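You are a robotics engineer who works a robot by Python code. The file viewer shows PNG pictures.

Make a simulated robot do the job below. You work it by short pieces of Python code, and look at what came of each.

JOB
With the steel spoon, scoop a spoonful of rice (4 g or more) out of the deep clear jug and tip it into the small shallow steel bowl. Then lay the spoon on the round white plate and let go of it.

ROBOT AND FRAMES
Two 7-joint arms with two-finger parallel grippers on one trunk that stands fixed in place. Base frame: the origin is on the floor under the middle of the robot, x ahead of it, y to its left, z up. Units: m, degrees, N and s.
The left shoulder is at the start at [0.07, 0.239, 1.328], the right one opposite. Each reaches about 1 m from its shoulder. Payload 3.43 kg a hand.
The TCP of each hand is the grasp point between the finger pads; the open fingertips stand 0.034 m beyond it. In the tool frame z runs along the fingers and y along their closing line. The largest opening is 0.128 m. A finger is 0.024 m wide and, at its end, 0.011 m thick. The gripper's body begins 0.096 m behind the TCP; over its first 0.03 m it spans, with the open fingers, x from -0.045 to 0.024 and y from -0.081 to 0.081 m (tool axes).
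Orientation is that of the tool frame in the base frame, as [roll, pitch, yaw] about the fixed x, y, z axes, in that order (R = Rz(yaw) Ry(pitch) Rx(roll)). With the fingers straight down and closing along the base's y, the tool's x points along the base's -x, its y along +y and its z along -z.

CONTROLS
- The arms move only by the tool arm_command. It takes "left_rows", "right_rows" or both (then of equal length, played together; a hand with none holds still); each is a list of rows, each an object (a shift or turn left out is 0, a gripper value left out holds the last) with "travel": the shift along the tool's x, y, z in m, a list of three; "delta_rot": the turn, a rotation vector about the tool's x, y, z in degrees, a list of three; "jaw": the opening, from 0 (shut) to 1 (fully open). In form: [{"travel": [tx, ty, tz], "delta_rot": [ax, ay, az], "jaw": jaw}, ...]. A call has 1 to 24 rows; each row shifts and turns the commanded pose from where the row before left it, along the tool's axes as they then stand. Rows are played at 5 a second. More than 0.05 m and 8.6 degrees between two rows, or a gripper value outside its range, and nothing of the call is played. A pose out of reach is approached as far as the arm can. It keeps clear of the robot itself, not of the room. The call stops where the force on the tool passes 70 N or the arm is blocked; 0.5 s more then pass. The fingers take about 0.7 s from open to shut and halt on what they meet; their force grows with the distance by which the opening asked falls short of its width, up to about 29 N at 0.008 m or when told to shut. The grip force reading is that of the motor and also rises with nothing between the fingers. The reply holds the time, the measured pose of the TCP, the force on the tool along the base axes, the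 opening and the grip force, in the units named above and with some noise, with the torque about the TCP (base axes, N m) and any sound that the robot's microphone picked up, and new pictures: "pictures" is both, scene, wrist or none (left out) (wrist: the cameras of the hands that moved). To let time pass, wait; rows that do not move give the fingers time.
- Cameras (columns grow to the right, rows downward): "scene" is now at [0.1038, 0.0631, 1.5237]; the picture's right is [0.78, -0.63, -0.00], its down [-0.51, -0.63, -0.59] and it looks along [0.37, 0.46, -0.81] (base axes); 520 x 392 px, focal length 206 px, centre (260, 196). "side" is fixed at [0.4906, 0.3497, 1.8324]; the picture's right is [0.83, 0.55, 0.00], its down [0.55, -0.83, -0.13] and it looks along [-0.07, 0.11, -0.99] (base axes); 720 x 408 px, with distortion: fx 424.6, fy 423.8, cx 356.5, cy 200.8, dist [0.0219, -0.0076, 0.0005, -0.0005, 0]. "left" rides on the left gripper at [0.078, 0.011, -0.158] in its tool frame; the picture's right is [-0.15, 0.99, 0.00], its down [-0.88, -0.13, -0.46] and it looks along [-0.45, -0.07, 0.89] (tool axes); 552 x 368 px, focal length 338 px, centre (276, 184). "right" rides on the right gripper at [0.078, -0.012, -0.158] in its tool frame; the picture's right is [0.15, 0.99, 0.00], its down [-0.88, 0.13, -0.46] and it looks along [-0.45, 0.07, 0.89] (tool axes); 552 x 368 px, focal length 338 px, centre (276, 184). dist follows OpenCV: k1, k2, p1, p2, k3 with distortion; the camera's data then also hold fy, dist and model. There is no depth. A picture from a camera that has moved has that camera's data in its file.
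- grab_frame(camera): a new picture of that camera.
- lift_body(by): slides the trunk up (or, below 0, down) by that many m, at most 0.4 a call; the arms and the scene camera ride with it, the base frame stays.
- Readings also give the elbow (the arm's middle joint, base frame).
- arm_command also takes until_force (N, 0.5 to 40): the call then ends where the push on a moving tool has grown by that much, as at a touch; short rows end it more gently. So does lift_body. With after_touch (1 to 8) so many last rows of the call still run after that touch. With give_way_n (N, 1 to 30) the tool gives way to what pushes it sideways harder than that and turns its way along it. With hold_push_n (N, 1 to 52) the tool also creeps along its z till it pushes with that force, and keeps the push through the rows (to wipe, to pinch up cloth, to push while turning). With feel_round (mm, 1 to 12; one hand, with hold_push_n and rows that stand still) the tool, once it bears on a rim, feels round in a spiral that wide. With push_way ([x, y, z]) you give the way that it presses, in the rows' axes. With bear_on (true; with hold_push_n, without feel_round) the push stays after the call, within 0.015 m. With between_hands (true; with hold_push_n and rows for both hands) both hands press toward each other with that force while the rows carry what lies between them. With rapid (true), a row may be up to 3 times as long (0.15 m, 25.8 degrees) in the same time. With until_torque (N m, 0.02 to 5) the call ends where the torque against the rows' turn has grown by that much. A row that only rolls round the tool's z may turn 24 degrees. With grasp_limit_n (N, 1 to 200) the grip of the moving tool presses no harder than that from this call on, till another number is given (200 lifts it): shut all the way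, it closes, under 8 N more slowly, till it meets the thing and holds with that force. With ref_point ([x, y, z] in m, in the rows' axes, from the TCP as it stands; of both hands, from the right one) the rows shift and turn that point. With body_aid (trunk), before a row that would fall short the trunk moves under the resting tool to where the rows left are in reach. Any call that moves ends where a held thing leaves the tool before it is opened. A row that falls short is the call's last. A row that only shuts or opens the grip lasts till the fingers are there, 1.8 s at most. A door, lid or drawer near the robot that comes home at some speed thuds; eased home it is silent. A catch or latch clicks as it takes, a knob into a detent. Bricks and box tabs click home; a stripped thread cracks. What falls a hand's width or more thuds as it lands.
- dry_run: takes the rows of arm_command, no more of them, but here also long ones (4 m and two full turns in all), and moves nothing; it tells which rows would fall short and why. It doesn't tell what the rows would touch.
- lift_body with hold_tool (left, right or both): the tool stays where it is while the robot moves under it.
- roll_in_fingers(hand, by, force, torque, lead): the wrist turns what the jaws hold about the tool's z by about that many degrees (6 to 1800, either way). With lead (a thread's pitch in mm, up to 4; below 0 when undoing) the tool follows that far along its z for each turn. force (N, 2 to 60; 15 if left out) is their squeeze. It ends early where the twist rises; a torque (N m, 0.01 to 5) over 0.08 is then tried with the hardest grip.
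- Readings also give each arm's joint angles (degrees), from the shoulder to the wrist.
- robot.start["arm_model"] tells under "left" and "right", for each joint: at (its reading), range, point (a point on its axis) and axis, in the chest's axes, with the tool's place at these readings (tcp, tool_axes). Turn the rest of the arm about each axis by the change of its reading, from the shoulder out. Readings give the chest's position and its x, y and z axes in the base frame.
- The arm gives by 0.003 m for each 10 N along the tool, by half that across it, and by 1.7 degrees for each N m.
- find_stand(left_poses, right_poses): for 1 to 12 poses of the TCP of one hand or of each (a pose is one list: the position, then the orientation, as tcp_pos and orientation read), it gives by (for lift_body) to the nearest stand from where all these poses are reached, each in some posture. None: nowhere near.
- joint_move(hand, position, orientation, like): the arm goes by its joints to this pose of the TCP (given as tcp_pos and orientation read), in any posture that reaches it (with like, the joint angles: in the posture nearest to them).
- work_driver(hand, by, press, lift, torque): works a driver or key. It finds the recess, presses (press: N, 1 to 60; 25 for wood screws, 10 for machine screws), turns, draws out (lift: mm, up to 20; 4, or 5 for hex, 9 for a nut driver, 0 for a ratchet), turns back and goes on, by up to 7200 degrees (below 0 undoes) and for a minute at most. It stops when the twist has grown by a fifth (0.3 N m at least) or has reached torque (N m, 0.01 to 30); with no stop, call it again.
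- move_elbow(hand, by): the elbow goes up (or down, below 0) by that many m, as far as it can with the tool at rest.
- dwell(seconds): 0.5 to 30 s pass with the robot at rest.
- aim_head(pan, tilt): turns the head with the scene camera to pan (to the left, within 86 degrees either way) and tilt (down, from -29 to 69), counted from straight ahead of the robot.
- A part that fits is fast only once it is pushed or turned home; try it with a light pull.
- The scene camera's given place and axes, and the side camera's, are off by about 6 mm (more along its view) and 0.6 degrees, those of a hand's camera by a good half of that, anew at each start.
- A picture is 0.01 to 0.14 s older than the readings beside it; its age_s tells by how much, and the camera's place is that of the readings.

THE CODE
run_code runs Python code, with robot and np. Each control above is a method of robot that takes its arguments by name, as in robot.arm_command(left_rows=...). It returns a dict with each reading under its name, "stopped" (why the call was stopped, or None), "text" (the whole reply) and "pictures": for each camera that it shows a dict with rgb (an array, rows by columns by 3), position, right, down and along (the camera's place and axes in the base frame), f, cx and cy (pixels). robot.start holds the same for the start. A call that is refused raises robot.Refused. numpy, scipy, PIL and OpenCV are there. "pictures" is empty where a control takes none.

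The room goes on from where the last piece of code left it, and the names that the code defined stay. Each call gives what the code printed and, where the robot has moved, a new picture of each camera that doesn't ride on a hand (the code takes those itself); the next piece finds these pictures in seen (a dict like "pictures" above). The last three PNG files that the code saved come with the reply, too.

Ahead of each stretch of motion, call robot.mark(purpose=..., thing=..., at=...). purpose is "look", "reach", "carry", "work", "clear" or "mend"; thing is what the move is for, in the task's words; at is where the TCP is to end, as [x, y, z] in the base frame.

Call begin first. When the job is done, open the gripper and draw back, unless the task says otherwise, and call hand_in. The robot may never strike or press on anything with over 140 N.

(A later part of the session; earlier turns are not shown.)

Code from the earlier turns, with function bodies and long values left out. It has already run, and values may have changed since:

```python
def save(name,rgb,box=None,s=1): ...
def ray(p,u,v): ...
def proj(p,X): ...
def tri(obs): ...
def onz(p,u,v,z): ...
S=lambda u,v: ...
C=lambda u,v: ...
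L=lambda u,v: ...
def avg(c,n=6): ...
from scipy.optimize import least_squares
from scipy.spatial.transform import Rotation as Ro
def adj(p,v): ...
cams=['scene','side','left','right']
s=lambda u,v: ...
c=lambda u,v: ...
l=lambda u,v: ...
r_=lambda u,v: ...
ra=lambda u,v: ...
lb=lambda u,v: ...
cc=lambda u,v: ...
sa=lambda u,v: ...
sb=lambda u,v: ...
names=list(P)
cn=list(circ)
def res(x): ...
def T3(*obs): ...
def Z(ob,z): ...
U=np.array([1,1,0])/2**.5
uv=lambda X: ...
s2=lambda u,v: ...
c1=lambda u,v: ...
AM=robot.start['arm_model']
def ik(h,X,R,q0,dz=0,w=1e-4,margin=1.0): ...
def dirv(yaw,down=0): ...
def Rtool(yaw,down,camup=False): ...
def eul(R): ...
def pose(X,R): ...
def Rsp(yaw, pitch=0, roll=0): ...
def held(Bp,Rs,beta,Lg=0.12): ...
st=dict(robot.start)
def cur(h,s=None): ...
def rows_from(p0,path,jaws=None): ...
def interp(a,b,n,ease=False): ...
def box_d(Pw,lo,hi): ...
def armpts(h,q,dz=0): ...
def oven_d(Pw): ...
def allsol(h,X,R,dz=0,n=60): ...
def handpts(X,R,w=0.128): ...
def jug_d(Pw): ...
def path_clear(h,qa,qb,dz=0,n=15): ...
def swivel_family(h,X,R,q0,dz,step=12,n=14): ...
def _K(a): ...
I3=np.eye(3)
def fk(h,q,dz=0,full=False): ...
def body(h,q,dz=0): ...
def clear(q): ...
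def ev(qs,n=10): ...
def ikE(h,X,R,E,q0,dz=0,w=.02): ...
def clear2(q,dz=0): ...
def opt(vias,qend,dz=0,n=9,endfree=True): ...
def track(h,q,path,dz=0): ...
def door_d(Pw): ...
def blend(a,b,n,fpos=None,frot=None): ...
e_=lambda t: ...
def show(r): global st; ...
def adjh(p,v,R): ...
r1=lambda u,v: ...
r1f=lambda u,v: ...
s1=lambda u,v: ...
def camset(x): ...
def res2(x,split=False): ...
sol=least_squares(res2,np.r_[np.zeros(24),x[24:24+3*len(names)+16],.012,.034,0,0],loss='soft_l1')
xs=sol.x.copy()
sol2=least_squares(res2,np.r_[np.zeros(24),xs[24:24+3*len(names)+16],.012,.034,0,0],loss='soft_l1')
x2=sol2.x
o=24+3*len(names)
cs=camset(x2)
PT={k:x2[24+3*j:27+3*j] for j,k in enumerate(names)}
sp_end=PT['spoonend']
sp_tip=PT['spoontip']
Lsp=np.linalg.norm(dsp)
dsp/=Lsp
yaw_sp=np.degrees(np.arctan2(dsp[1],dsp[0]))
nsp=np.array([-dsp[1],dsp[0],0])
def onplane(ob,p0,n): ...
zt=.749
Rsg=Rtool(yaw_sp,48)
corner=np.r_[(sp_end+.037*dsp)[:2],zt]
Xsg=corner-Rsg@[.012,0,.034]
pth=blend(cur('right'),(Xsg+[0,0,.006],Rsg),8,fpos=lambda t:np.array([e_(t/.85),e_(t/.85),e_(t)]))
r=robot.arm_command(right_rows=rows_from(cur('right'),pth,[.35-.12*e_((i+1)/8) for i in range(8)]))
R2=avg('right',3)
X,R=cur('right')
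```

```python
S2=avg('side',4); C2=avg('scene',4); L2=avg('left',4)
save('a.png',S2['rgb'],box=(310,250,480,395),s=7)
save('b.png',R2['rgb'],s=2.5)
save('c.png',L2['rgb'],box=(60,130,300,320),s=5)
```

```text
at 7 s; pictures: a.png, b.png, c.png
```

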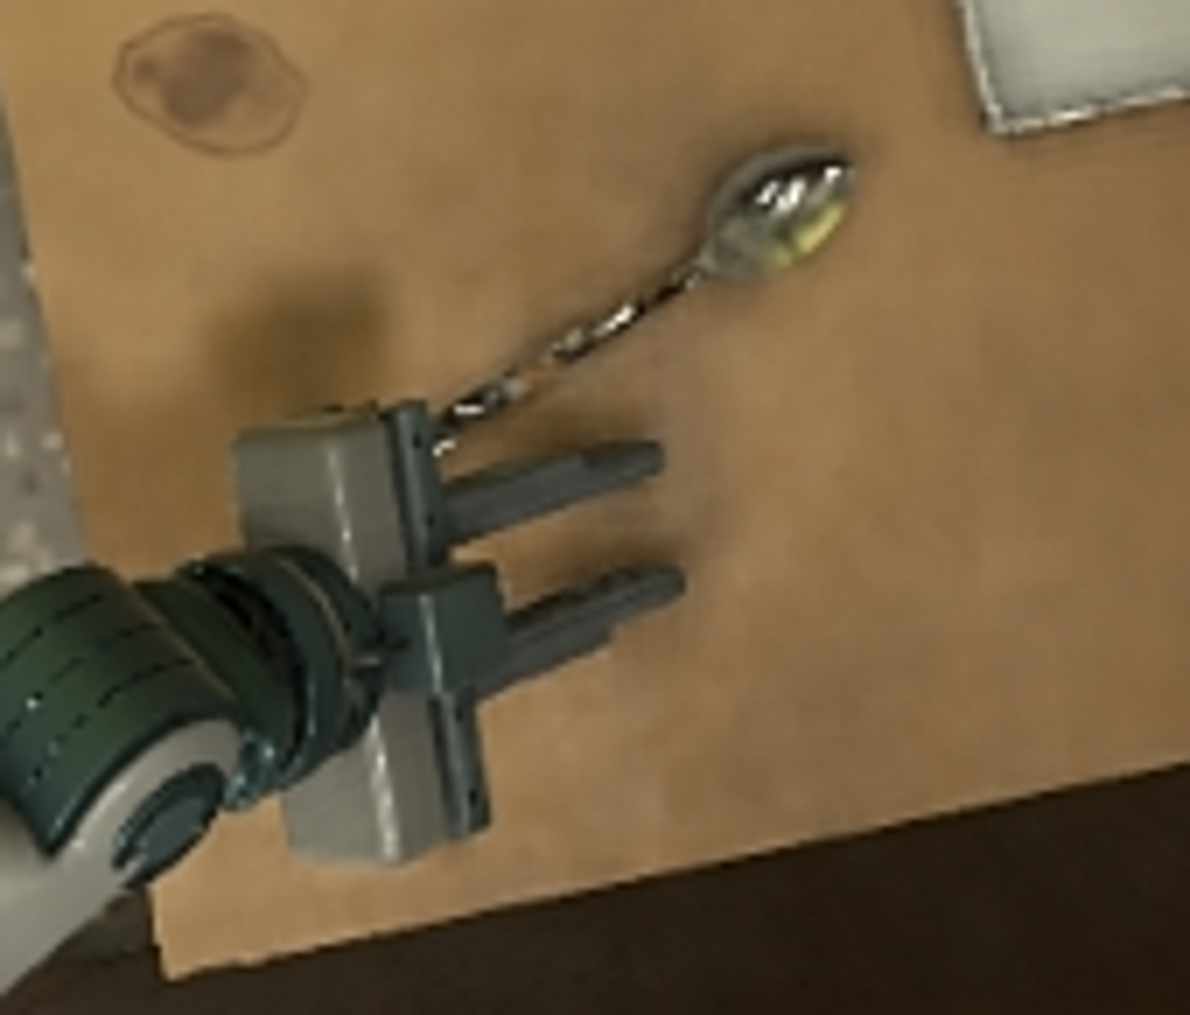

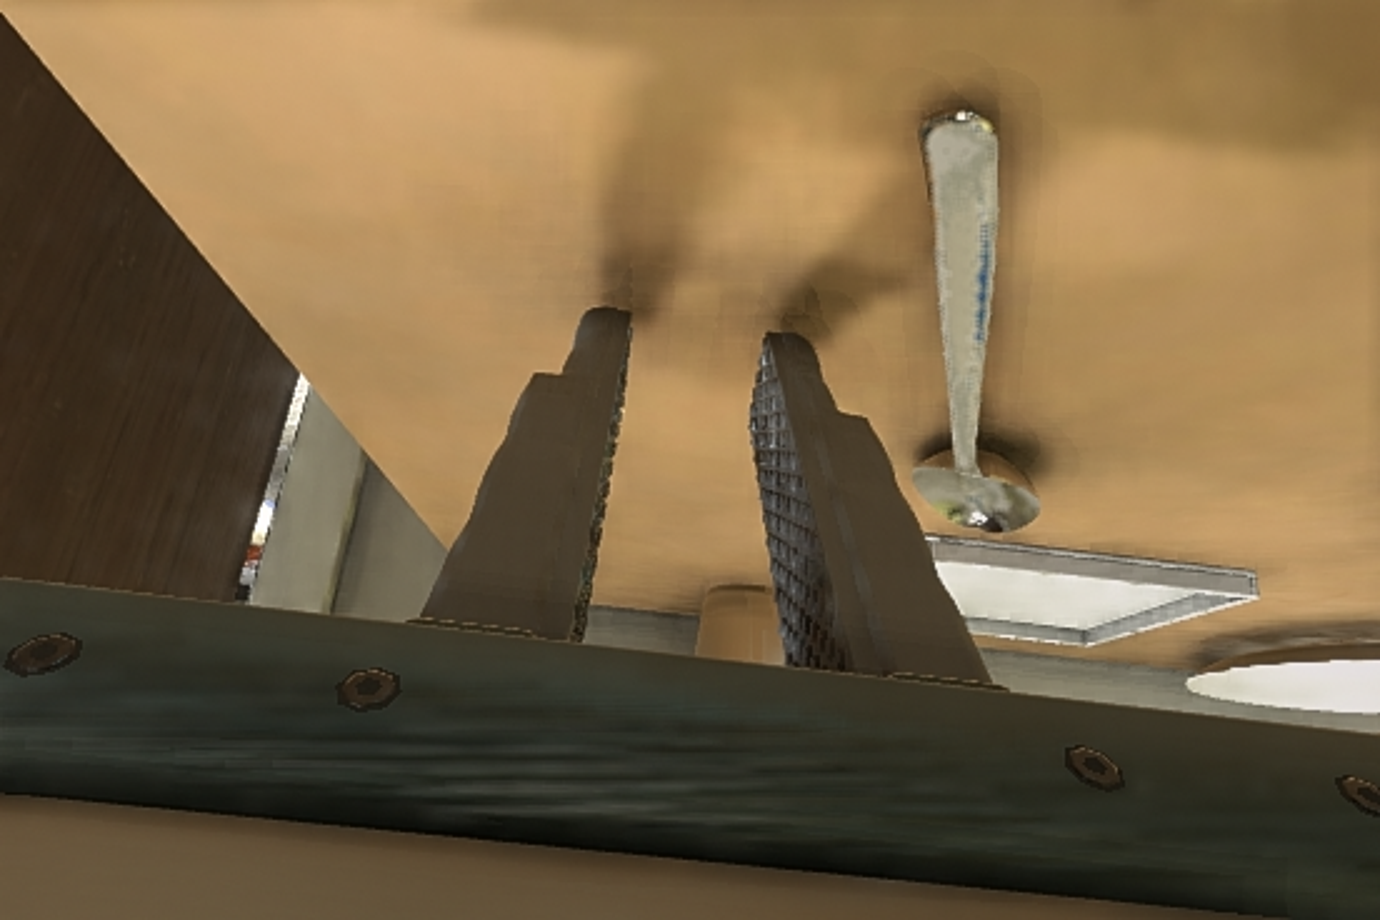

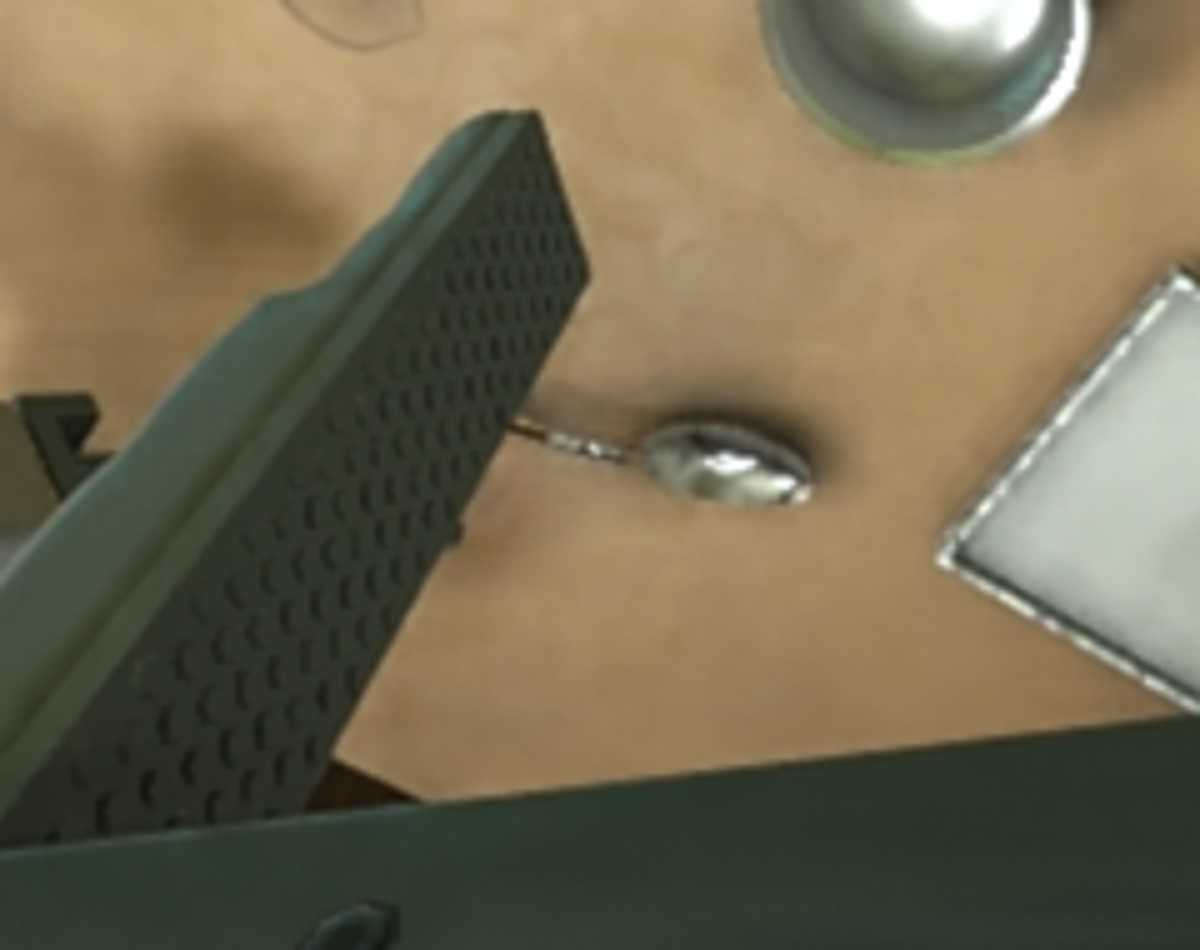

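```python
def cam(name,p,s_=None):
    if name=='scene': return adj(p,x2[0:6])
    if name=='side': return adj(p,x2[6:12])
    return adjh(p,x2[12:18] if name=='left' else x2[18:24],cur(name,s_)[1])
cR,cS,cL=cam('right',R2),cam('side',S2),cam('left',L2)
e1=onz(cR,960/2.5,114/2.5,.753)
nk,ek=tri([(cR,966/2.5,475/2.5),(cS,310+707/7,250+260/7),(cL,60+640/5,130+458/5)])
tp,et=tri([(cR,985/2.5,532/2.5),(cS,310+854/7,250+165/7),(cL,60+811/5,130+492/5)])
print(e1,nk,ek,tp,et,np.linalg.norm((tp-e1)[:2]),np.linalg.norm((nk-e1)[:2]))
for a in [nk,tp]: print(np.degrees(np.arctan2(*(a-e1)[1::-1])))
print(onz(cR,964/2.5,250/2.5,.758),onz(cR,966/2.5,475/2.5,.765))
```

```text
[0.5926 0.2491 0.753 ] [0.6449 0.3663 0.765 ] [0.0007, 0.002, 0.0018] [0.6671 0.4222 0.7648] [0.0029, 0.0025, 0.0004] 0.18843625596539312 0.12833160234073782
65.95898640589844
66.70350243618611
[0.6044 0.2762 0.758 ] [0.6459 0.3676 0.765 ]
at 7 s; pictures: none, as the robot has not moved
```

```python
sp_end=e1.copy(); yaw_sp=66.0; dsp=dirv(yaw_sp); nsp=dirv(yaw_sp+90)
Rsg=Rtool(yaw_sp,48); corner=np.r_[(sp_end+.037*dsp)[:2],zt]; Xsg=corner-Rsg@[.012,0,.034]
n=15; a=cur('right'); b=(Xsg+[0,0,.006],Rsg)
fh=lambda t:e_((t-.13)/.6)
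pth=blend(a,b,n,fpos=lambda t:np.array([fh(t),fh(t),t]),frot=fh)
pth=[(X+[0,0,.032*min(e_(t/.3),e_((1-t)/.38))],R) for (X,R),t in zip(pth,np.arange(1,n+1)/n)]
for X,R in pth:
    cpt=X+R@[.012,0,.034]; print(np.round([(cpt-sp_end)@dsp,(cpt-sp_end)@nsp,cpt[2]-zt],3),end=' ')
rows=rows_from(a,pth,[.33]*n); d=robot.dry_run(right_rows=rows)['text']; print(d)
if d=='every row is in reach':
    robot.mark(purpose='mend',thing='steel spoon',at=[float(v) for v in Xsg])
    r=robot.arm_command(right_rows=rows); show(r)
    R3=avg('right',3); save('a.png',R3['rgb'],box=(176,60,376,260),s=5)
```

```text
[ 0.054 -0.061  0.01 ] [ 0.054 -0.061  0.019] [ 0.053 -0.059  0.029] [ 0.052 -0.053  0.037] [ 0.049 -0.045  0.038] [ 0.047 -0.035  0.038] [ 0.044 -0.025  0.038] [ 0.041 -0.015  0.038] [ 0.039 -0.007  0.038] [ 0.038 -0.002  0.037] [0.037 0.    0.031] [0.037 0.    0.023] [0.037 0.    0.015] [0.037 0.    0.009] [0.037 0.    0.006] every row is in reach
time_s: 10.9
left_tcp_pos: [0.4316, 0.5517, 1.0844]
left_orientation: [-179.9, -0.3, 179.9]
left_ft_force: [-0.5, -0.1, -0.4]
left_ft_torque: [-0.01, 0.02, 0.0]
left_gripper_width: 0.128
left_grasp_force: 0.1
left_joint angles: [14.5, 84.4, -10.2, 114.9, 86.9, -96.3, 25.9]
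left_elbow: [0.1138, 0.666, 1.289]
right_tcp_pos: [0.6004, 0.2712, 0.7887]
right_orientation: [-180.0, 42.0, -114.0]
right_ft_force: [-0.6, 0.5, -0.5]
right_ft_torque: [-0.03, 0.04, 0.03]
right_gripper_width: 0.0419
right_grasp_force: 0.0
right_joint angles: [62.5, -6.3, -109.5, 62.3, -128.8, 24.1, -153.0]
right_elbow: [0.4386, -0.1609, 1.1226]
right joints allow a turn about the tool's z of: [170.0, -90.0]
trunk travel left (down, up): [-0.808, 0.132]
chest position: [0.0038, 0.0032, 1.3255]
chest axes: [[1.0, 0.0, -0.0033], [0.0, 1.0, -0.0027], [0.0033, 0.0027, 1.0]]
head pan, tilt: [51.0, 53.7]
at 11 s; pictures: scene, side, a.png
```

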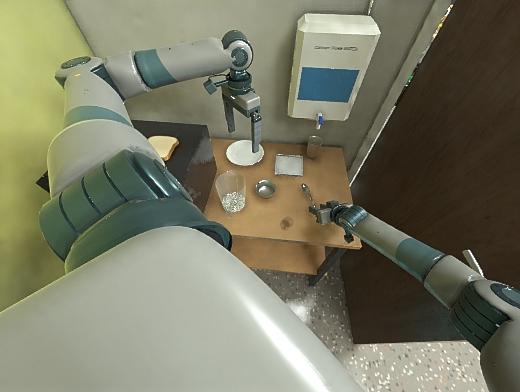

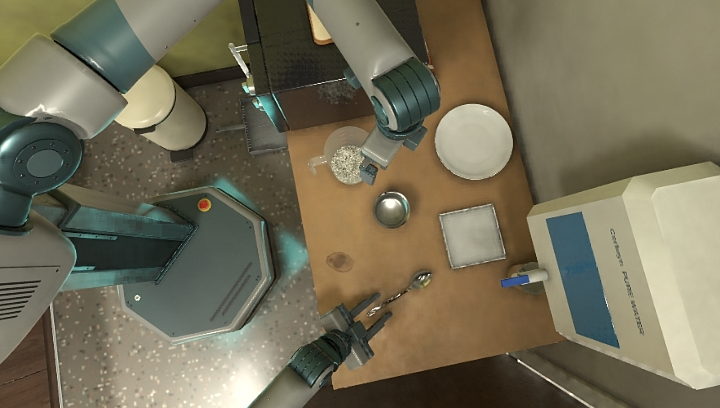

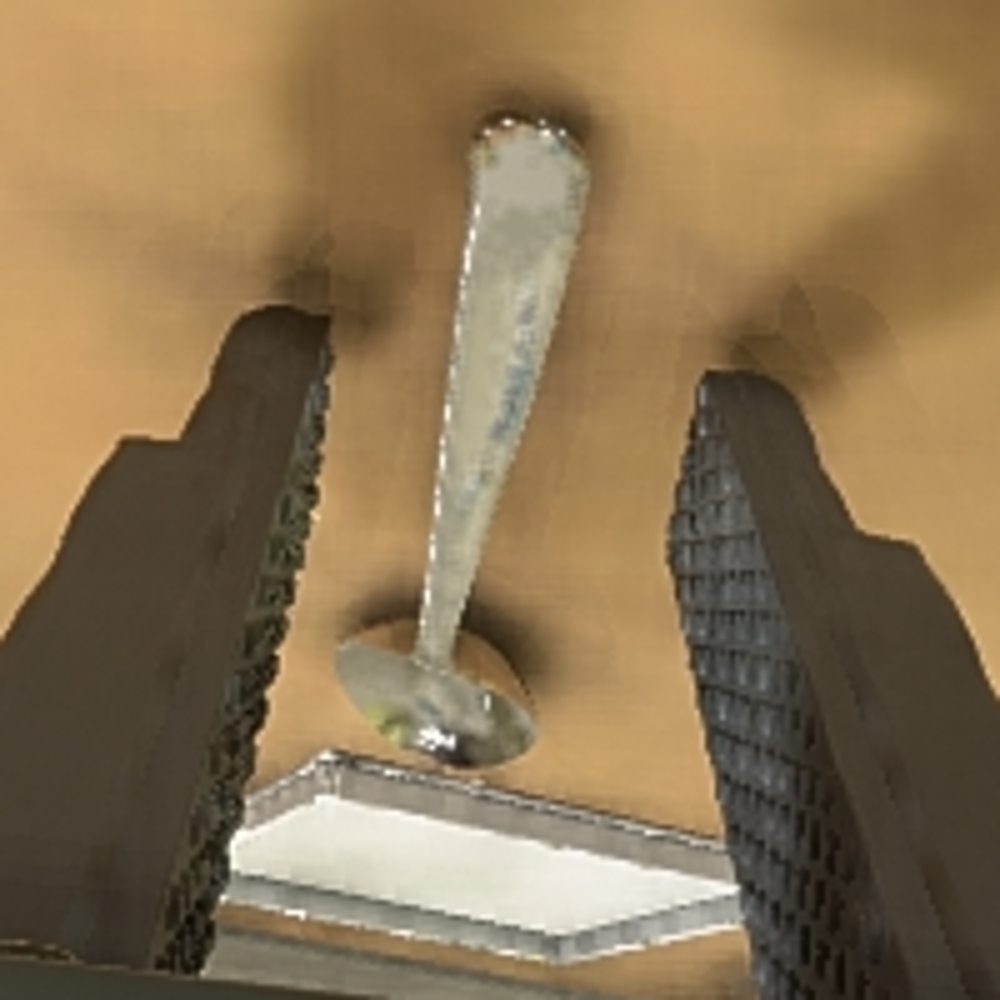

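```python
ims=[]
for i in range(6):
    g=robot.grab_frame(camera='right'); ims.append(g['pictures']['right']['rgb'][165:225,230:300]); print(g['text'][:60])
save('a.png',np.hstack(ims),s=3.5)
```

```text
taken
taken
taken
taken
taken
taken
at 11 s; pictures: a.png
```

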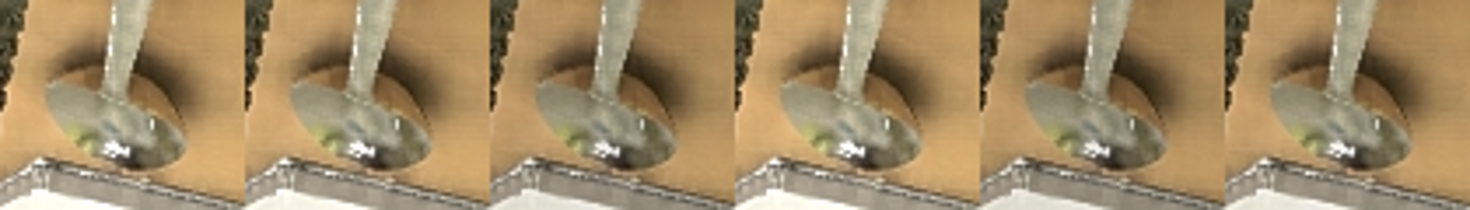

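```python
cR=cam('right',R3)
def onpl(cm,u,v,p0,n):
    o,d=ray(cm,u,v); return o+d*((p0-o)@n)/(d@n)
for nm,(u,v),s_ in [('L',(335,655),.157),('R',(537,735),.157),('neck',(432,668),.128),('tip',(440,762),.1935),('end',(522,120),0),('hL',(463,300),.03),('hR',(560,310),.03)]:
    X=onpl(cR,176+u/5,60+v/5,sp_end+s_*dsp,dsp); print(nm,np.round([(X-sp_end)@nsp,X[2]-zt],4))
X,R=cur('right'); cpt=X+R@[.012,0,.034]; print((cpt-sp_end)@dsp,(cpt-sp_end)@nsp,cpt[2]-zt)
```

```text
L [-0.0187  0.0066]
R [0.0196 0.0168]
neck [-0.0017  0.0167]
tip [0.0041 0.0137]
end [-0.0034  0.004 ]
hL [-0.0063  0.0066]
hR [0.0048 0.006 ]
0.03716396530341457 0.0018240121585176225 0.006403508657462198
at 11 s; pictures: none, as the robot has not moved
```

```python
ims=[]
for i in range(3):
    robot.dwell(seconds=0.5)
    g=robot.grab_frame(camera='right'); ims.append(g['pictures']['right']['rgb'][165:225,230:300])
save('a.png',np.hstack(ims),s=6)
```

```text
at 12 s; pictures: scene, side, a.png
```

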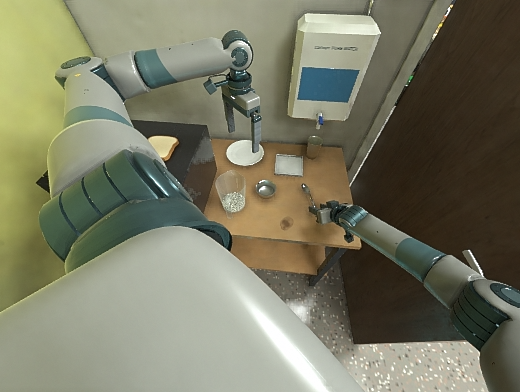

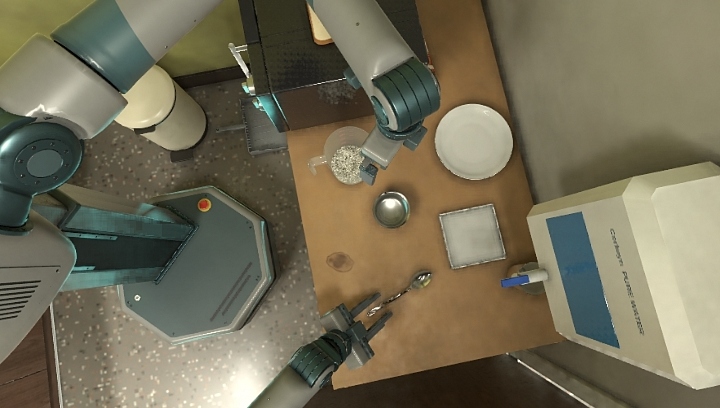

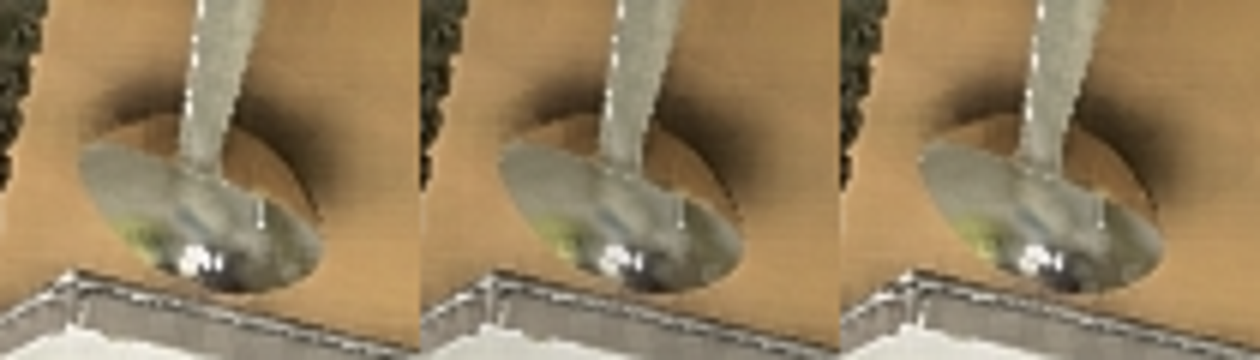

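```python
Rsg=Rsp(yaw_sp,0,10)@Rtool(0,48); corner=np.r_[(sp_end+.046*dsp)[:2],zt]; Xsg=corner-Rsg@[.012,0,.034]
robot.mark(purpose='reach',thing='steel spoon',at=[float(v) for v in Xsg+[0,0,.003]])
a=cur('right'); b=(Xsg+[0,0,.0075],Rsg)
pth=blend(a,b,5)+[(b[0]-[0,0,.001*(i+1)],Rsg) for i in range(9)]
jw=[.30,.26,.22,.19,.175]+[.175]*9
r=robot.arm_command(right_rows=rows_from(a,pth,jw),until_force=3); show(r)
X,R=cur('right'); cpt=X+R@[.012,0,.034]; print((cpt-sp_end)@dsp,(cpt-sp_end)@nsp,cpt[2]-zt)
R4=avg('right',3); save('a.png',R4['rgb'],box=(176,60,376,260),s=5)
```

```text
time_s: 15.6
left_tcp_pos: [0.4317, 0.5518, 1.0843]
left_orientation: [-179.9, -0.3, -180.0]
left_ft_force: [-0.4, -1.0, 0.5]
left_ft_torque: [-0.01, 0.0, -0.02]
left_gripper_width: 0.128
left_grasp_force: 0.0
left_joint angles: [14.2, 84.4, -10.2, 114.9, 86.7, -95.9, 25.9]
left_elbow: [0.1129, 0.6626, 1.2922]
right_tcp_pos: [0.6097, 0.2711, 0.7845]
right_orientation: [170.4, 41.6, -120.9]
right_ft_force: [0.6, 0.8, 0.8]
right_ft_torque: [0.01, 0.0, -0.01]
right_gripper_width: 0.0224
right_grasp_force: 0.2
right_joint angles: [67.8, -10.2, -122.1, 55.0, -91.7, 12.5, -172.1]
right_elbow: [0.45, -0.1385, 1.1515]
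right joints allow a turn about the tool's z of: [360.0, 0.0]
trunk travel left (down, up): [-0.809, 0.131]
chest position: [0.0049, 0.0043, 1.3273]
chest axes: [[1.0, 0.0, -0.0034], [0.0, 1.0, -0.0027], [0.0034, 0.0027, 1.0]]
head pan, tilt: [51.0, 53.7]
stopped in row 13 (right hand): the force on the tool changed by as much as was asked; the commanded pose now lies on the row's line, as far along as the tool got
0.040891337028264564 -0.002679436976151783 0.0024638030203180117
at 16 s; pictures: scene, side, a.png
```

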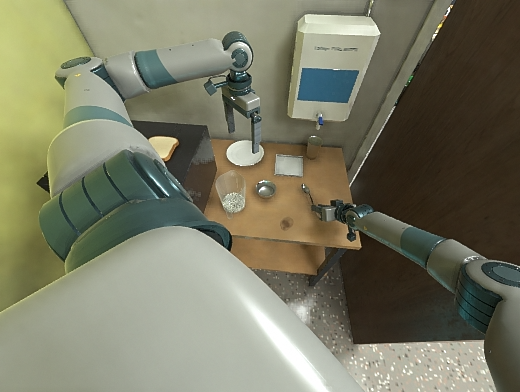

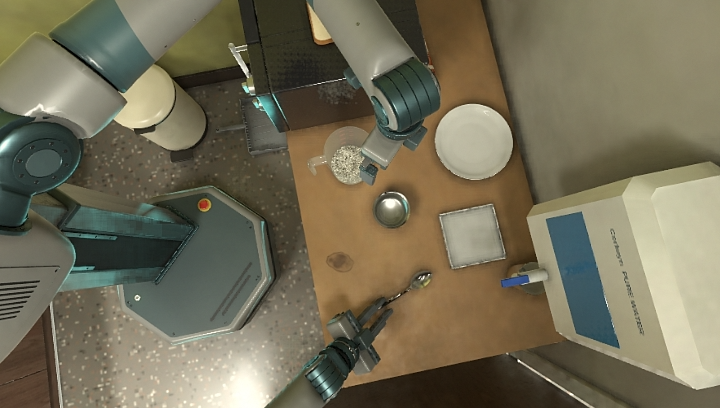

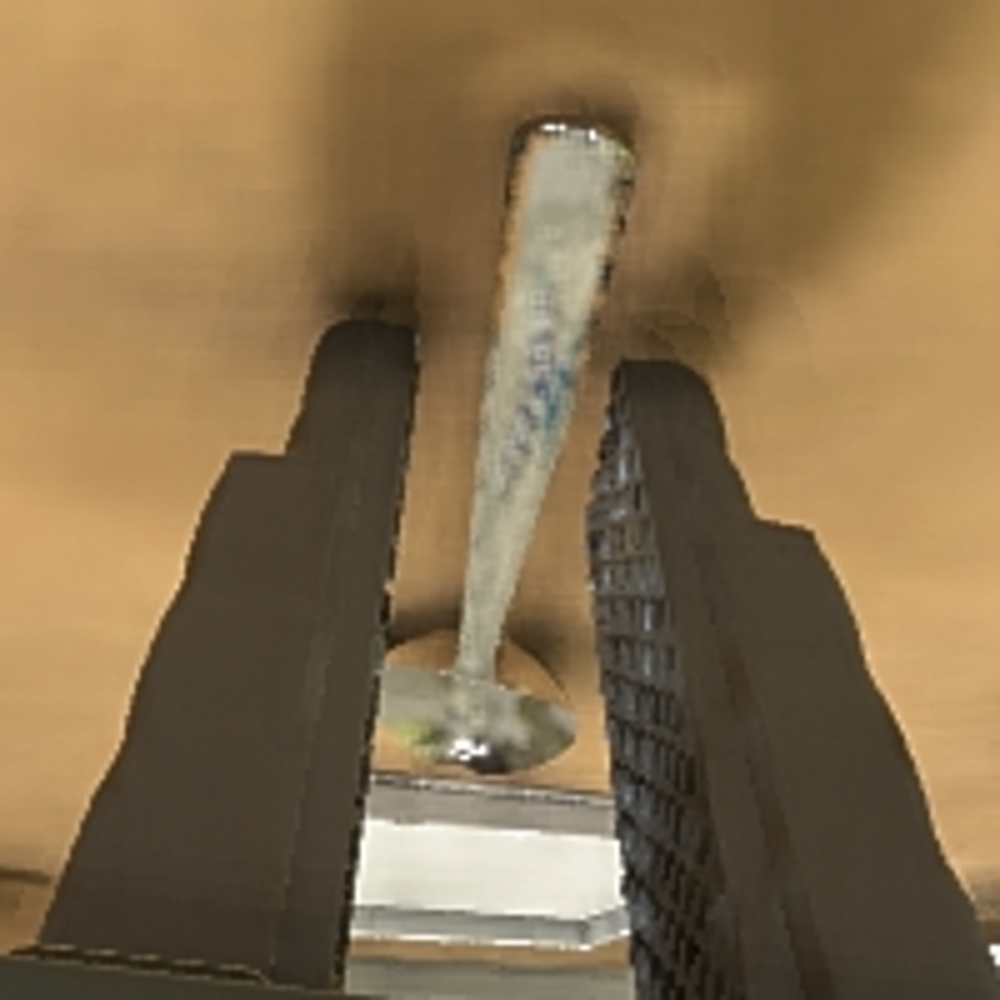

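```python
r=robot.arm_command(right_rows=[{'jaw':0.1},{'jaw':0.0},{'jaw':0.0}]); show(r)
R5=avg('right',3); save('a.png',R5['rgb'],box=(176,60,376,260),s=5)
S5=avg('side',3); save('b.png',S5['rgb'],box=(320,250,450,370),s=8)
```

```text
time_s: 16.6
left_tcp_pos: [0.4316, 0.5517, 1.0843]
left_orientation: [-179.9, -0.3, 179.9]
left_ft_force: [0.0, 0.1, 0.3]
left_mean force: [0.24, 0.15, 0.16]
left_ft_torque: [0.01, 0.0, 0.0]
left_gripper_width: 0.128
left_grasp_force: 0.1
left_joint angles: [14.2, 84.4, -10.2, 114.8, 86.7, -96.0, 25.9]
left_elbow: [0.1129, 0.6626, 1.2922]
right_tcp_pos: [0.6107, 0.2725, 0.7864]
right_orientation: [170.2, 41.5, -121.0]
right_ft_force: [-0.2, -0.2, 2.9]
right_mean force: [-0.04, -0.3, 1.61]
right_ft_torque: [0.07, -0.01, -0.02]
right_gripper_width: 0.0018
right_grasp_force: 28.7
right_joint angles: [67.9, -10.2, -122.2, 55.2, -91.6, 12.5, -172.0]
right_elbow: [0.4509, -0.1382, 1.1582]
right joints allow a turn about the tool's z of: [360.0, 0.0]
trunk travel left (down, up): [-0.809, 0.131]
chest position: [0.0046, 0.0042, 1.3273]
chest axes: [[1.0, 0.0, -0.0031], [0.0, 1.0, -0.0026], [0.0031, 0.0026, 1.0]]
head pan, tilt: [51.0, 53.7]
at 17 s; pictures: scene, side, a.png, b.png
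```

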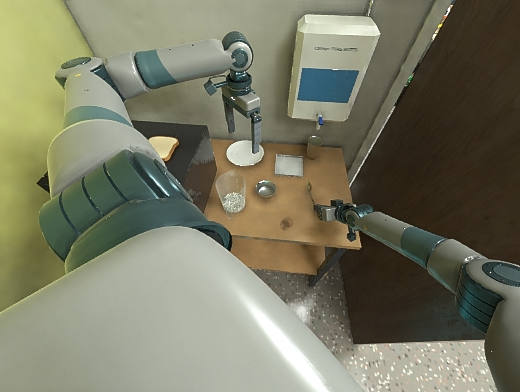

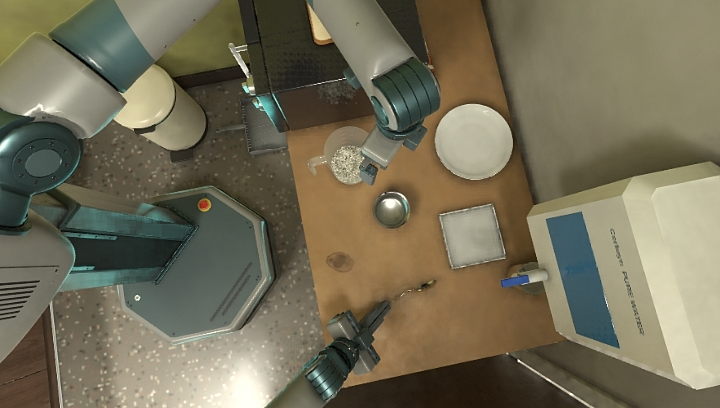

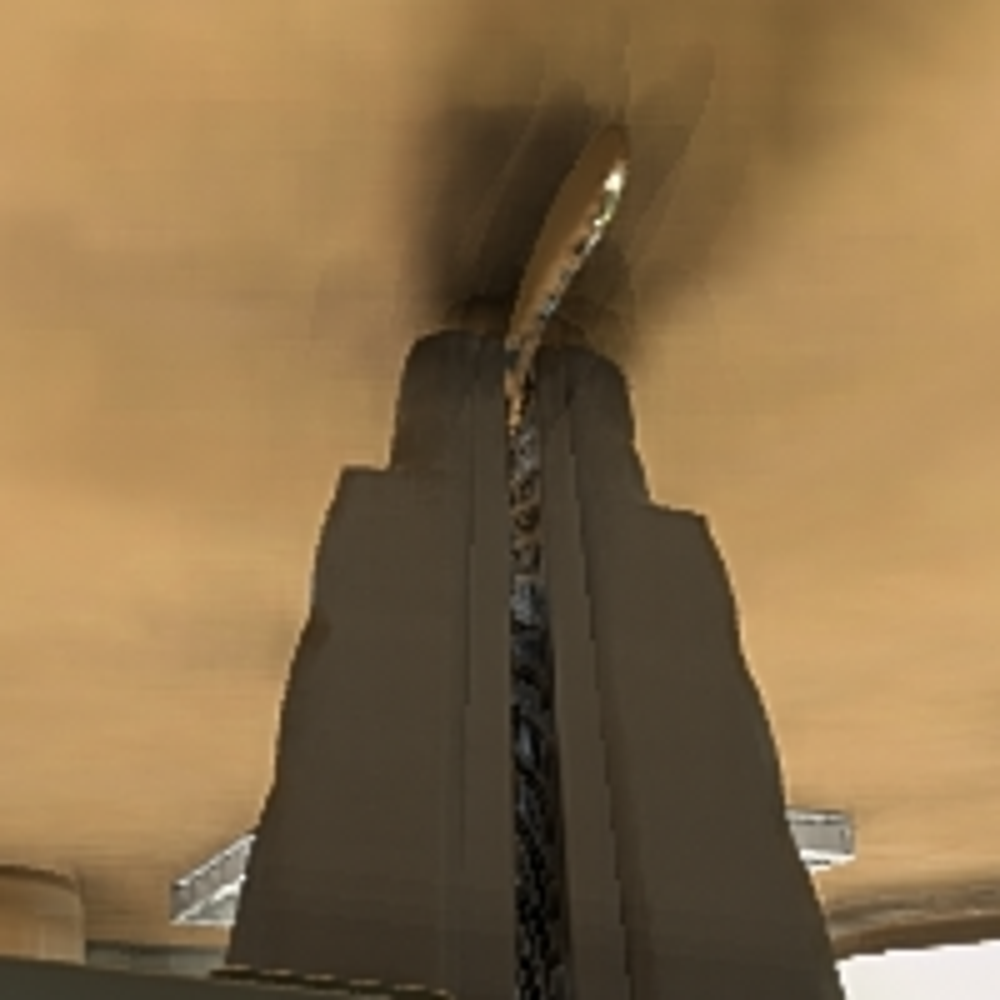

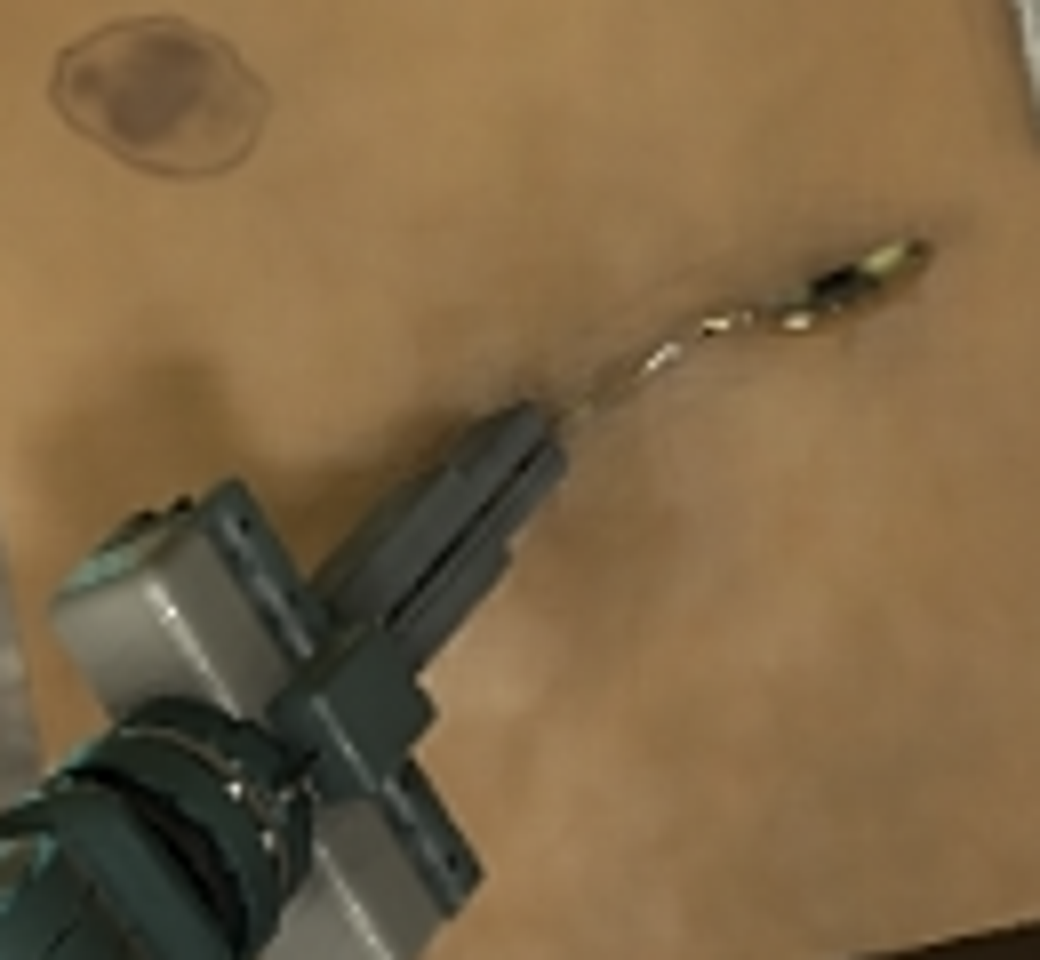

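```python
L5=avg('left',4); C5=avg('scene',4); S5=avg('side',6)
save('a.png',L5['rgb'],box=(140,190,250,260),s=11)
save('b.png',C5['rgb'],box=(290,170,350,230),s=16)
save('c.png',S5['rgb'],box=(378,268,448,313),s=18)
```

```text
at 17 s; pictures: a.png, b.png, c.png
```

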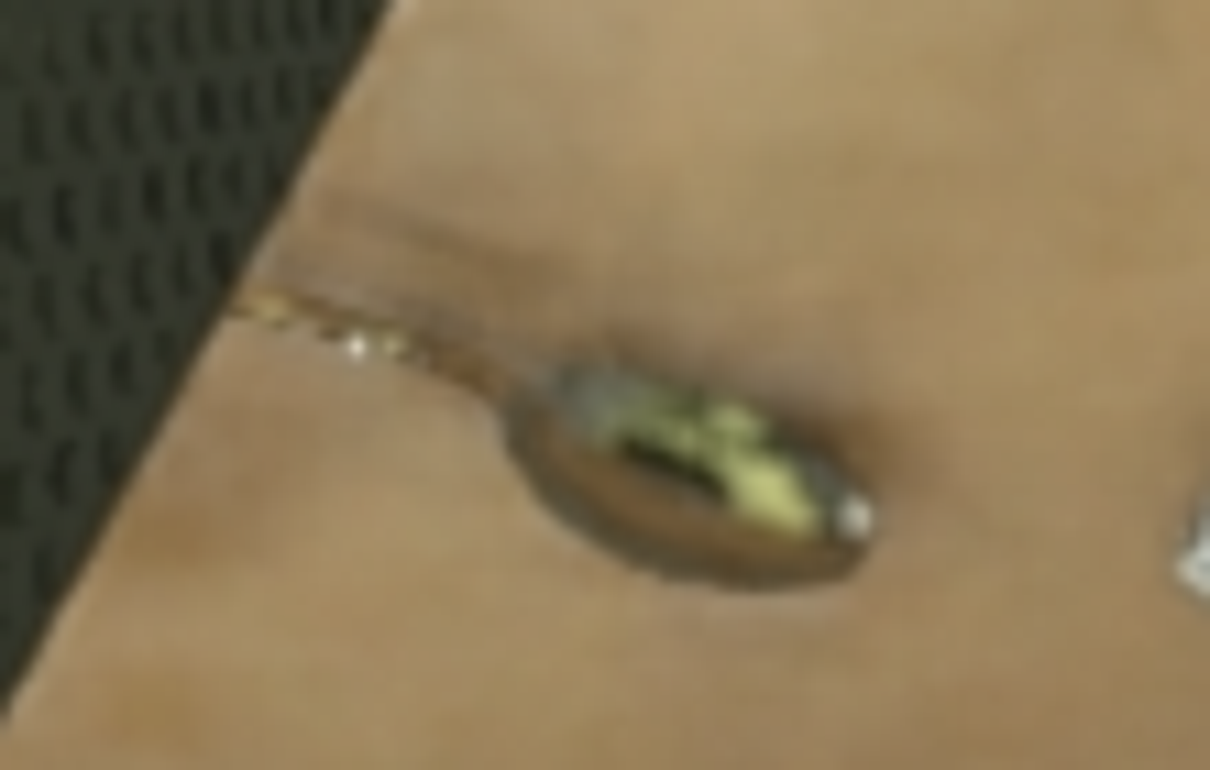

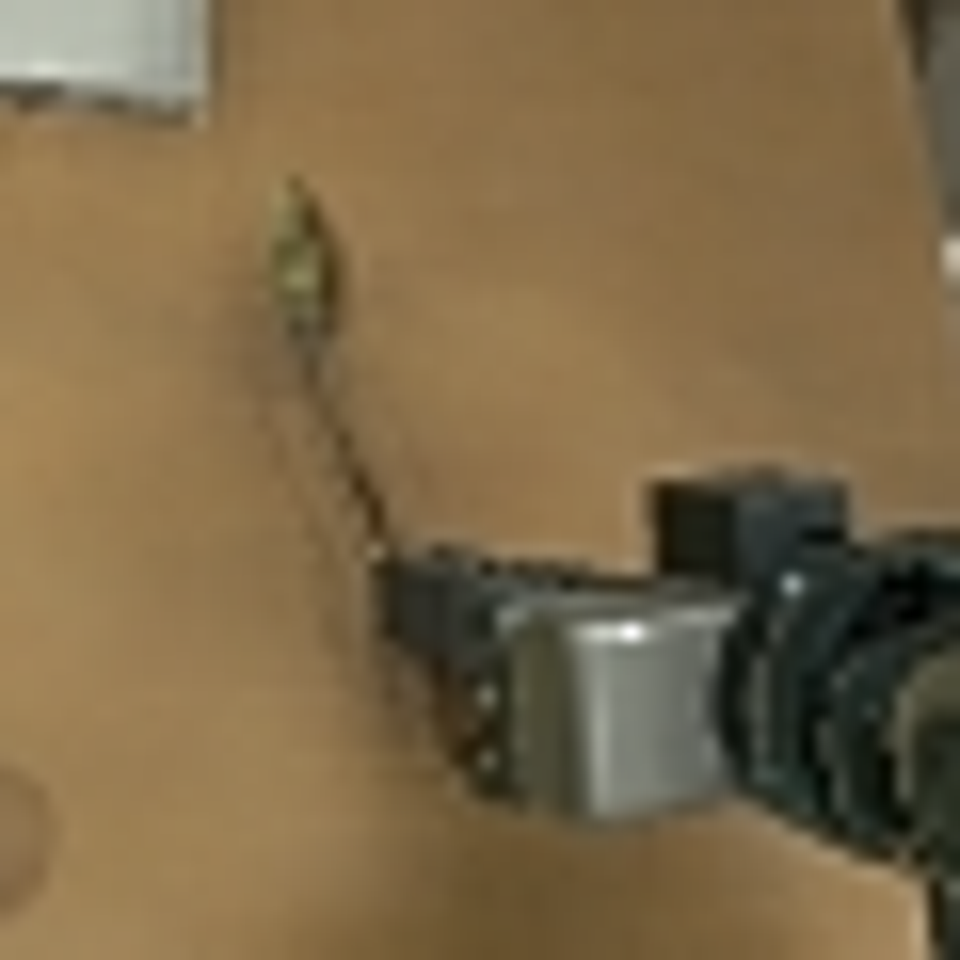

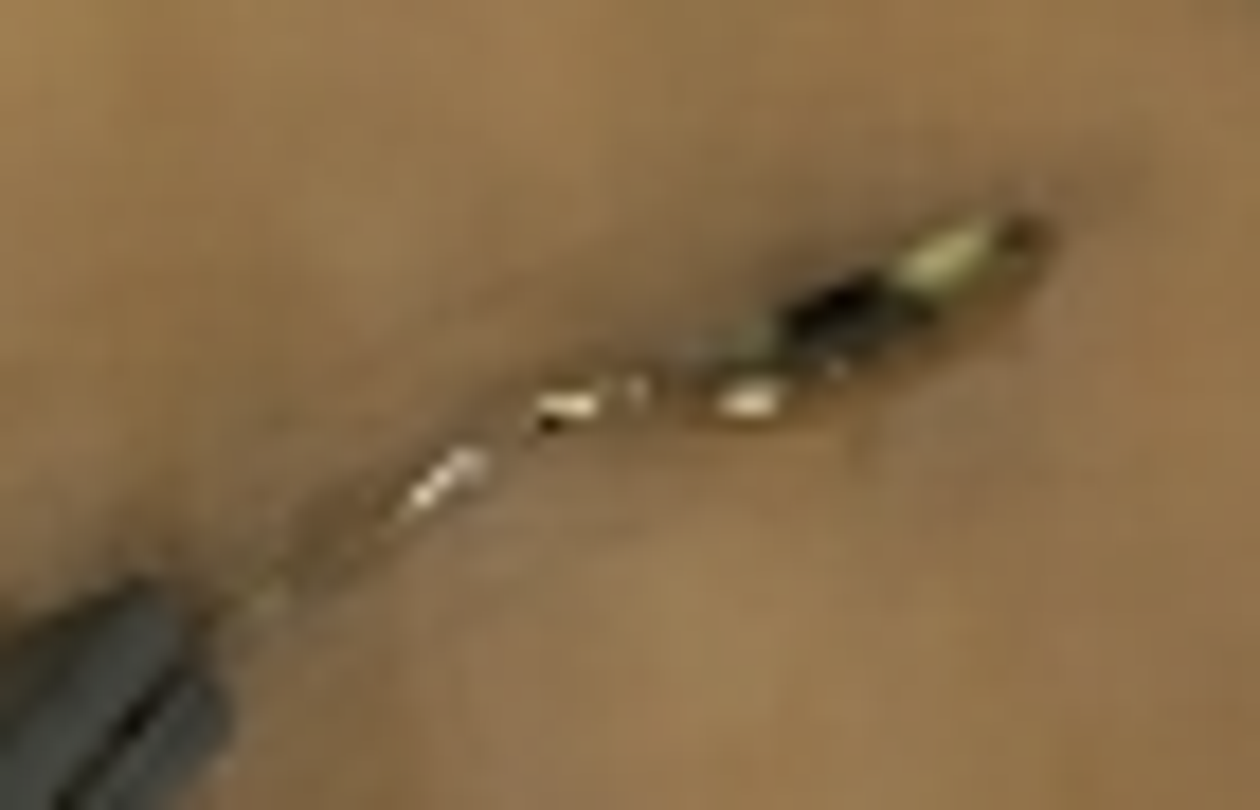

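```python
cS,cL,cC,cR=cam('side',S5),cam('left',L5),cam('scene',C5),cam('right',R5)
tp,et=tri([(cS,378+1050/18,268+222/18),(cL,140+875/11,190+525/11),(cC,290+290/16,170+180/16)])
nk,ek=tri([(cS,378+665/18,268+375/18),(cL,140+505/11,190+395/11),(cC,290+305/16,170+340/16)])
X,R=cur('right')
en=onz(cR,176+618/5,60+160/5,.7555)
print(tp,et,nk,ek,np.linalg.norm(tp-nk))
for nm,p in [('tip',tp),('neck',nk),('end',en)]: print(nm,p,R.T@(p-X))
print(np.linalg.norm(tp-en),np.linalg.norm(nk-en))
for u,v in [(210,640),(270,600),(430,495),(470,460),(565,405),(635,388),(750,425),(850,400),(950,335)]:
    p=onz(cS,378+u/18,268+v/18,np.interp(u,[200,665,1050],[.76,.768,.772])); print(R.T@(p-X))
```

```text
[0.6874 0.4128 0.7682] [0.001, 0.0034, 0.0043] [0.6507 0.3662 0.7708] [0.0024, 0.002, 0.0017] 0.059334099646442894
tip [0.6874 0.4128 0.7682] [-0.1076 -0.0139  0.1188]
neck [0.6507 0.3662 0.7708] [-0.0653  0.0004  0.0798]
end [0.5922 0.252  0.7555] [0.0408 0.0044 0.006 ]
0.1872877840778635 0.12924288451949403
[-0.006  -0.0012  0.0407]
[-0.014  -0.0008  0.0465]
[-0.0352  0.0001  0.062 ]
[-0.0409  0.0013  0.0664]
[-0.0531  0.001   0.0751]
[-0.061  -0.0018  0.0801]
[-0.0708 -0.0138  0.0849]
[-0.0818 -0.0179  0.0926]
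[-0.0945 -0.0176  0.1027]
at 17 s; pictures: none, as the robot has not moved
```

```python
J=np.array([.3485,.5408,0]); Bw=np.array([.4995,.4968,.7867])
def spoon_frame(neck,tip,ang=None):
    xs=tip-neck; xs=xs/np.linalg.norm(xs)
    if ang is not None:
        h=np.hypot(xs[0],xs[2]); xs=np.array([-h*np.sin(np.radians(ang)),xs[1],h*np.cos(np.radians(ang))])
    zs=np.array([0,1.,0]); zs=zs-xs*(zs@xs); zs/=np.linalg.norm(zs)
    return (neck+tip)/2,np.c_[xs,np.cross(zs,xs),zs]
Bt,Rts=spoon_frame(np.array([-.065,0,.080]),np.array([-.113,-.014,.119]),52.5)
def RT(Bp,Rs):   # right TCP pose for spoon-bowl centre Bp and spoon attitude Rs
    R=Rs@Rts.T; return np.array(Bp)-R@Bt,R
dl=14; hg=.085; cg=.017
Rg=Rtool(45,dl); Cg=J+[0,0,zt+hg]; Xg=Cg-cg*Rg[:,2]
def jugR(psi,tilt,spin=0): return Ro.from_euler('z',psi-90,degrees=True).as_matrix()@Ro.from_euler('x',tilt,degrees=True).as_matrix()@Ro.from_euler('z',spin-45,degrees=True).as_matrix()
def LT(Cj,Rj): return np.array(Cj)+Rj@(Xg-Cg),Rj@Rg
qR=np.array(st['right_joint angles']); DZ=.12
qLm=np.array([-49,16,0,128,-73,-44,89.])
def lims(h,qs):
    rg_=np.array(AM[h]['range'],float); m=np.min([np.minimum(q-rg_[:,0],rg_[:,1]-q) for q in qs],0); return np.round(m)
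def run(h,q,poses,dz,n=8):
    p0=fk(h,q,dz); pth=[]
    for p in poses: pth+=interp(p0,p,n); p0=p
    o=track(h,q,pth,dz); return [a for a,_ in o],max(e for _,e in o)
qs,e=run('left',qLm,[(Xg-.11*U+[0,0,.04],Rg),(Xg,Rg)],DZ); qLg=qs[-1]; print('grasp',np.round(qLg),e,min(oven_d(body('left',q,DZ)[3]) for q in qs))
for psi,Cj,spin in [(50,(.55,.31,.99),0),(60,(.53,.33,.99),0),(60,(.53,.33,.99),15),(70,(.50,.34,.99),0),(70,(.50,.34,.99),-15),(80,(.48,.35,.99),0)]:
    Rj=jugR(psi,70,spin); Cj=np.array(Cj); ax=Rj[:,2]
    qs,e=run('left',qLg,[LT(Cg+[0,0,.05],I3),LT((Cg+Cj)/2+[0,0,.05],jugR((psi+135)/2,15,0)),LT(Cj,Rj)],DZ)
    X,R,H,A,p=body('left',qs[-1],DZ)
    print(psi,spin,'L',np.round(qs[-1]),round(e,3),'oven',round(min(oven_d(body('left',q,DZ)[3]) for q in qs),3),lims('left',qs),'W',np.round(p[5],2),'E',np.round(p[3],2))
    d=dirv(psi); bj=np.cross(dirv(psi+90),ax); bj*=np.sign(bj[2])
    deep=Cj+ax*(.045-hg)-bj*.035; out=Cj+ax*(.15-hg+.045)+bj*.02
    X0,R0=fk('right',qR,DZ)
    qs2,e2=run('right',qR,[RT(out,Rsp(psi,10)),RT(deep,Rsp(psi,24)),RT(deep+[0,0,.045],Rsp(psi,0)),RT(out,Rsp(psi,0))],DZ)
    dd=min(door_d(body('right',q,DZ)[3]) for q in qs2)
    X2,R2_,H2,A2,p2=body('right',qs2[15],DZ)
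    print('      R',np.round(qs2[7]),np.round(qs2[15]),round(e2,3),'door',round(dd,3),lims('right',qs2[4:]),'W',np.round(p2[5],2),'hands',round(np.linalg.norm(H[:,None]-H2[None],axis=2).min(),3))
```

```text
grasp [-30.  14.   3.  93. -83. -42. 114.] 4.681431778020081e-07 0.1343481042595896
50 0 L [  -8.   52.  -33.  102. -125.  -19.   95.] 0.0 oven 0.056 [ 30.  37. 114.  29.  39.  73.  59.] W [0.33 0.42 1.01] E [0.06 0.56 1.17]
      R [   7.   -3.  -16.   91.  -90.   86. -172.] [  24.   -7.  -29.   60.  -90.   74. -172.] 0.698 door 0.115 [72.  8. 98. 39. 74. 22.  0.] W [ 0.56 -0.01  1.  ] hands 0.051
60 0 L [ -18.   45.  -21.  107. -107.  -17.   71.] 0.0 oven 0.064 [ 30.  37. 126.  28.  57.  73.  59.] W [0.29 0.4  1.01] E [0.   0.53 1.14]
      R [  14.   -6.  -14.   81.  -90.   97. -172.] [  31.  -11.  -28.   46.  -90.   83. -172.] 0.917 door 0.123 [ 80.   5. 102.  11.  74.  13.   0.] W [0.59 0.01 1.  ] hands 0.055
60 15 L [ -15.   39.  -25.   97. -125.  -35.   89.] 0.0 oven 0.059 [ 30.  37. 122.  28.  39.  73.  59.] W [0.29 0.38 0.95] E [0.01 0.5  1.11]
      R [  14.   -6.  -14.   81.  -90.   97. -172.] [  31.  -11.  -28.   46.  -90.   83. -172.] 0.917 door 0.123 [ 80.   5. 102.  11.  74.  13.   0.] W [0.59 0.01 1.  ] hands 0.046
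70 0 L [-24.  40. -18. 112. -88. -23.  48.] 0.0 oven 0.085 [ 30.  37. 129.  27.  76.  73.  59.] W [0.25 0.37 1.01] E [-0.04  0.51  1.13]
      R [  20.   -8.  -14.   70.  -90.  107. -172.] [  39.  -16.  -29.   30.  -90.   91. -172.] 0.916 door 0.126 [ 86.   4. 103.   7.  74.   5.   0.] W [0.62 0.04 1.  ] hands 0.059
70 -15 L [-15.  58. -33. 119. -50. -32.  23.] 0.0 oven 0.088 [ 30.  37. 114.  25.  82.  73.  59.] W [0.26 0.39 1.07] E [0.03 0.59 1.21]
      R [  20.   -8.  -14.   70.  -90.  107. -172.] [  39.  -16.  -29.   30.  -90.   91. -172.] 0.916 door 0.126 [ 86.   4. 103.   7.  74.   5.   0.] W [0.62 0.04 1.  ] hands 0.054
80 0 L [-26.  36. -19. 115. -80. -34.  36.] 0.0 oven 0.105 [ 30.  37. 128.  26.  82.  73.  59.] W [0.23 0.34 1.01] E [-0.06  0.48  1.12]
      R [  30.  -10.  -16.   54.  -90.  114. -172.] [  50.  -21.  -32.    7.  -90.   97. -172.] 0.922 door 0.109 [ 96.   0. 104.   0.  74.   0.   0.] W [0.63 0.06 1.02] hands 0.061
at 17 s; pictures: none, as the robot has not moved
```

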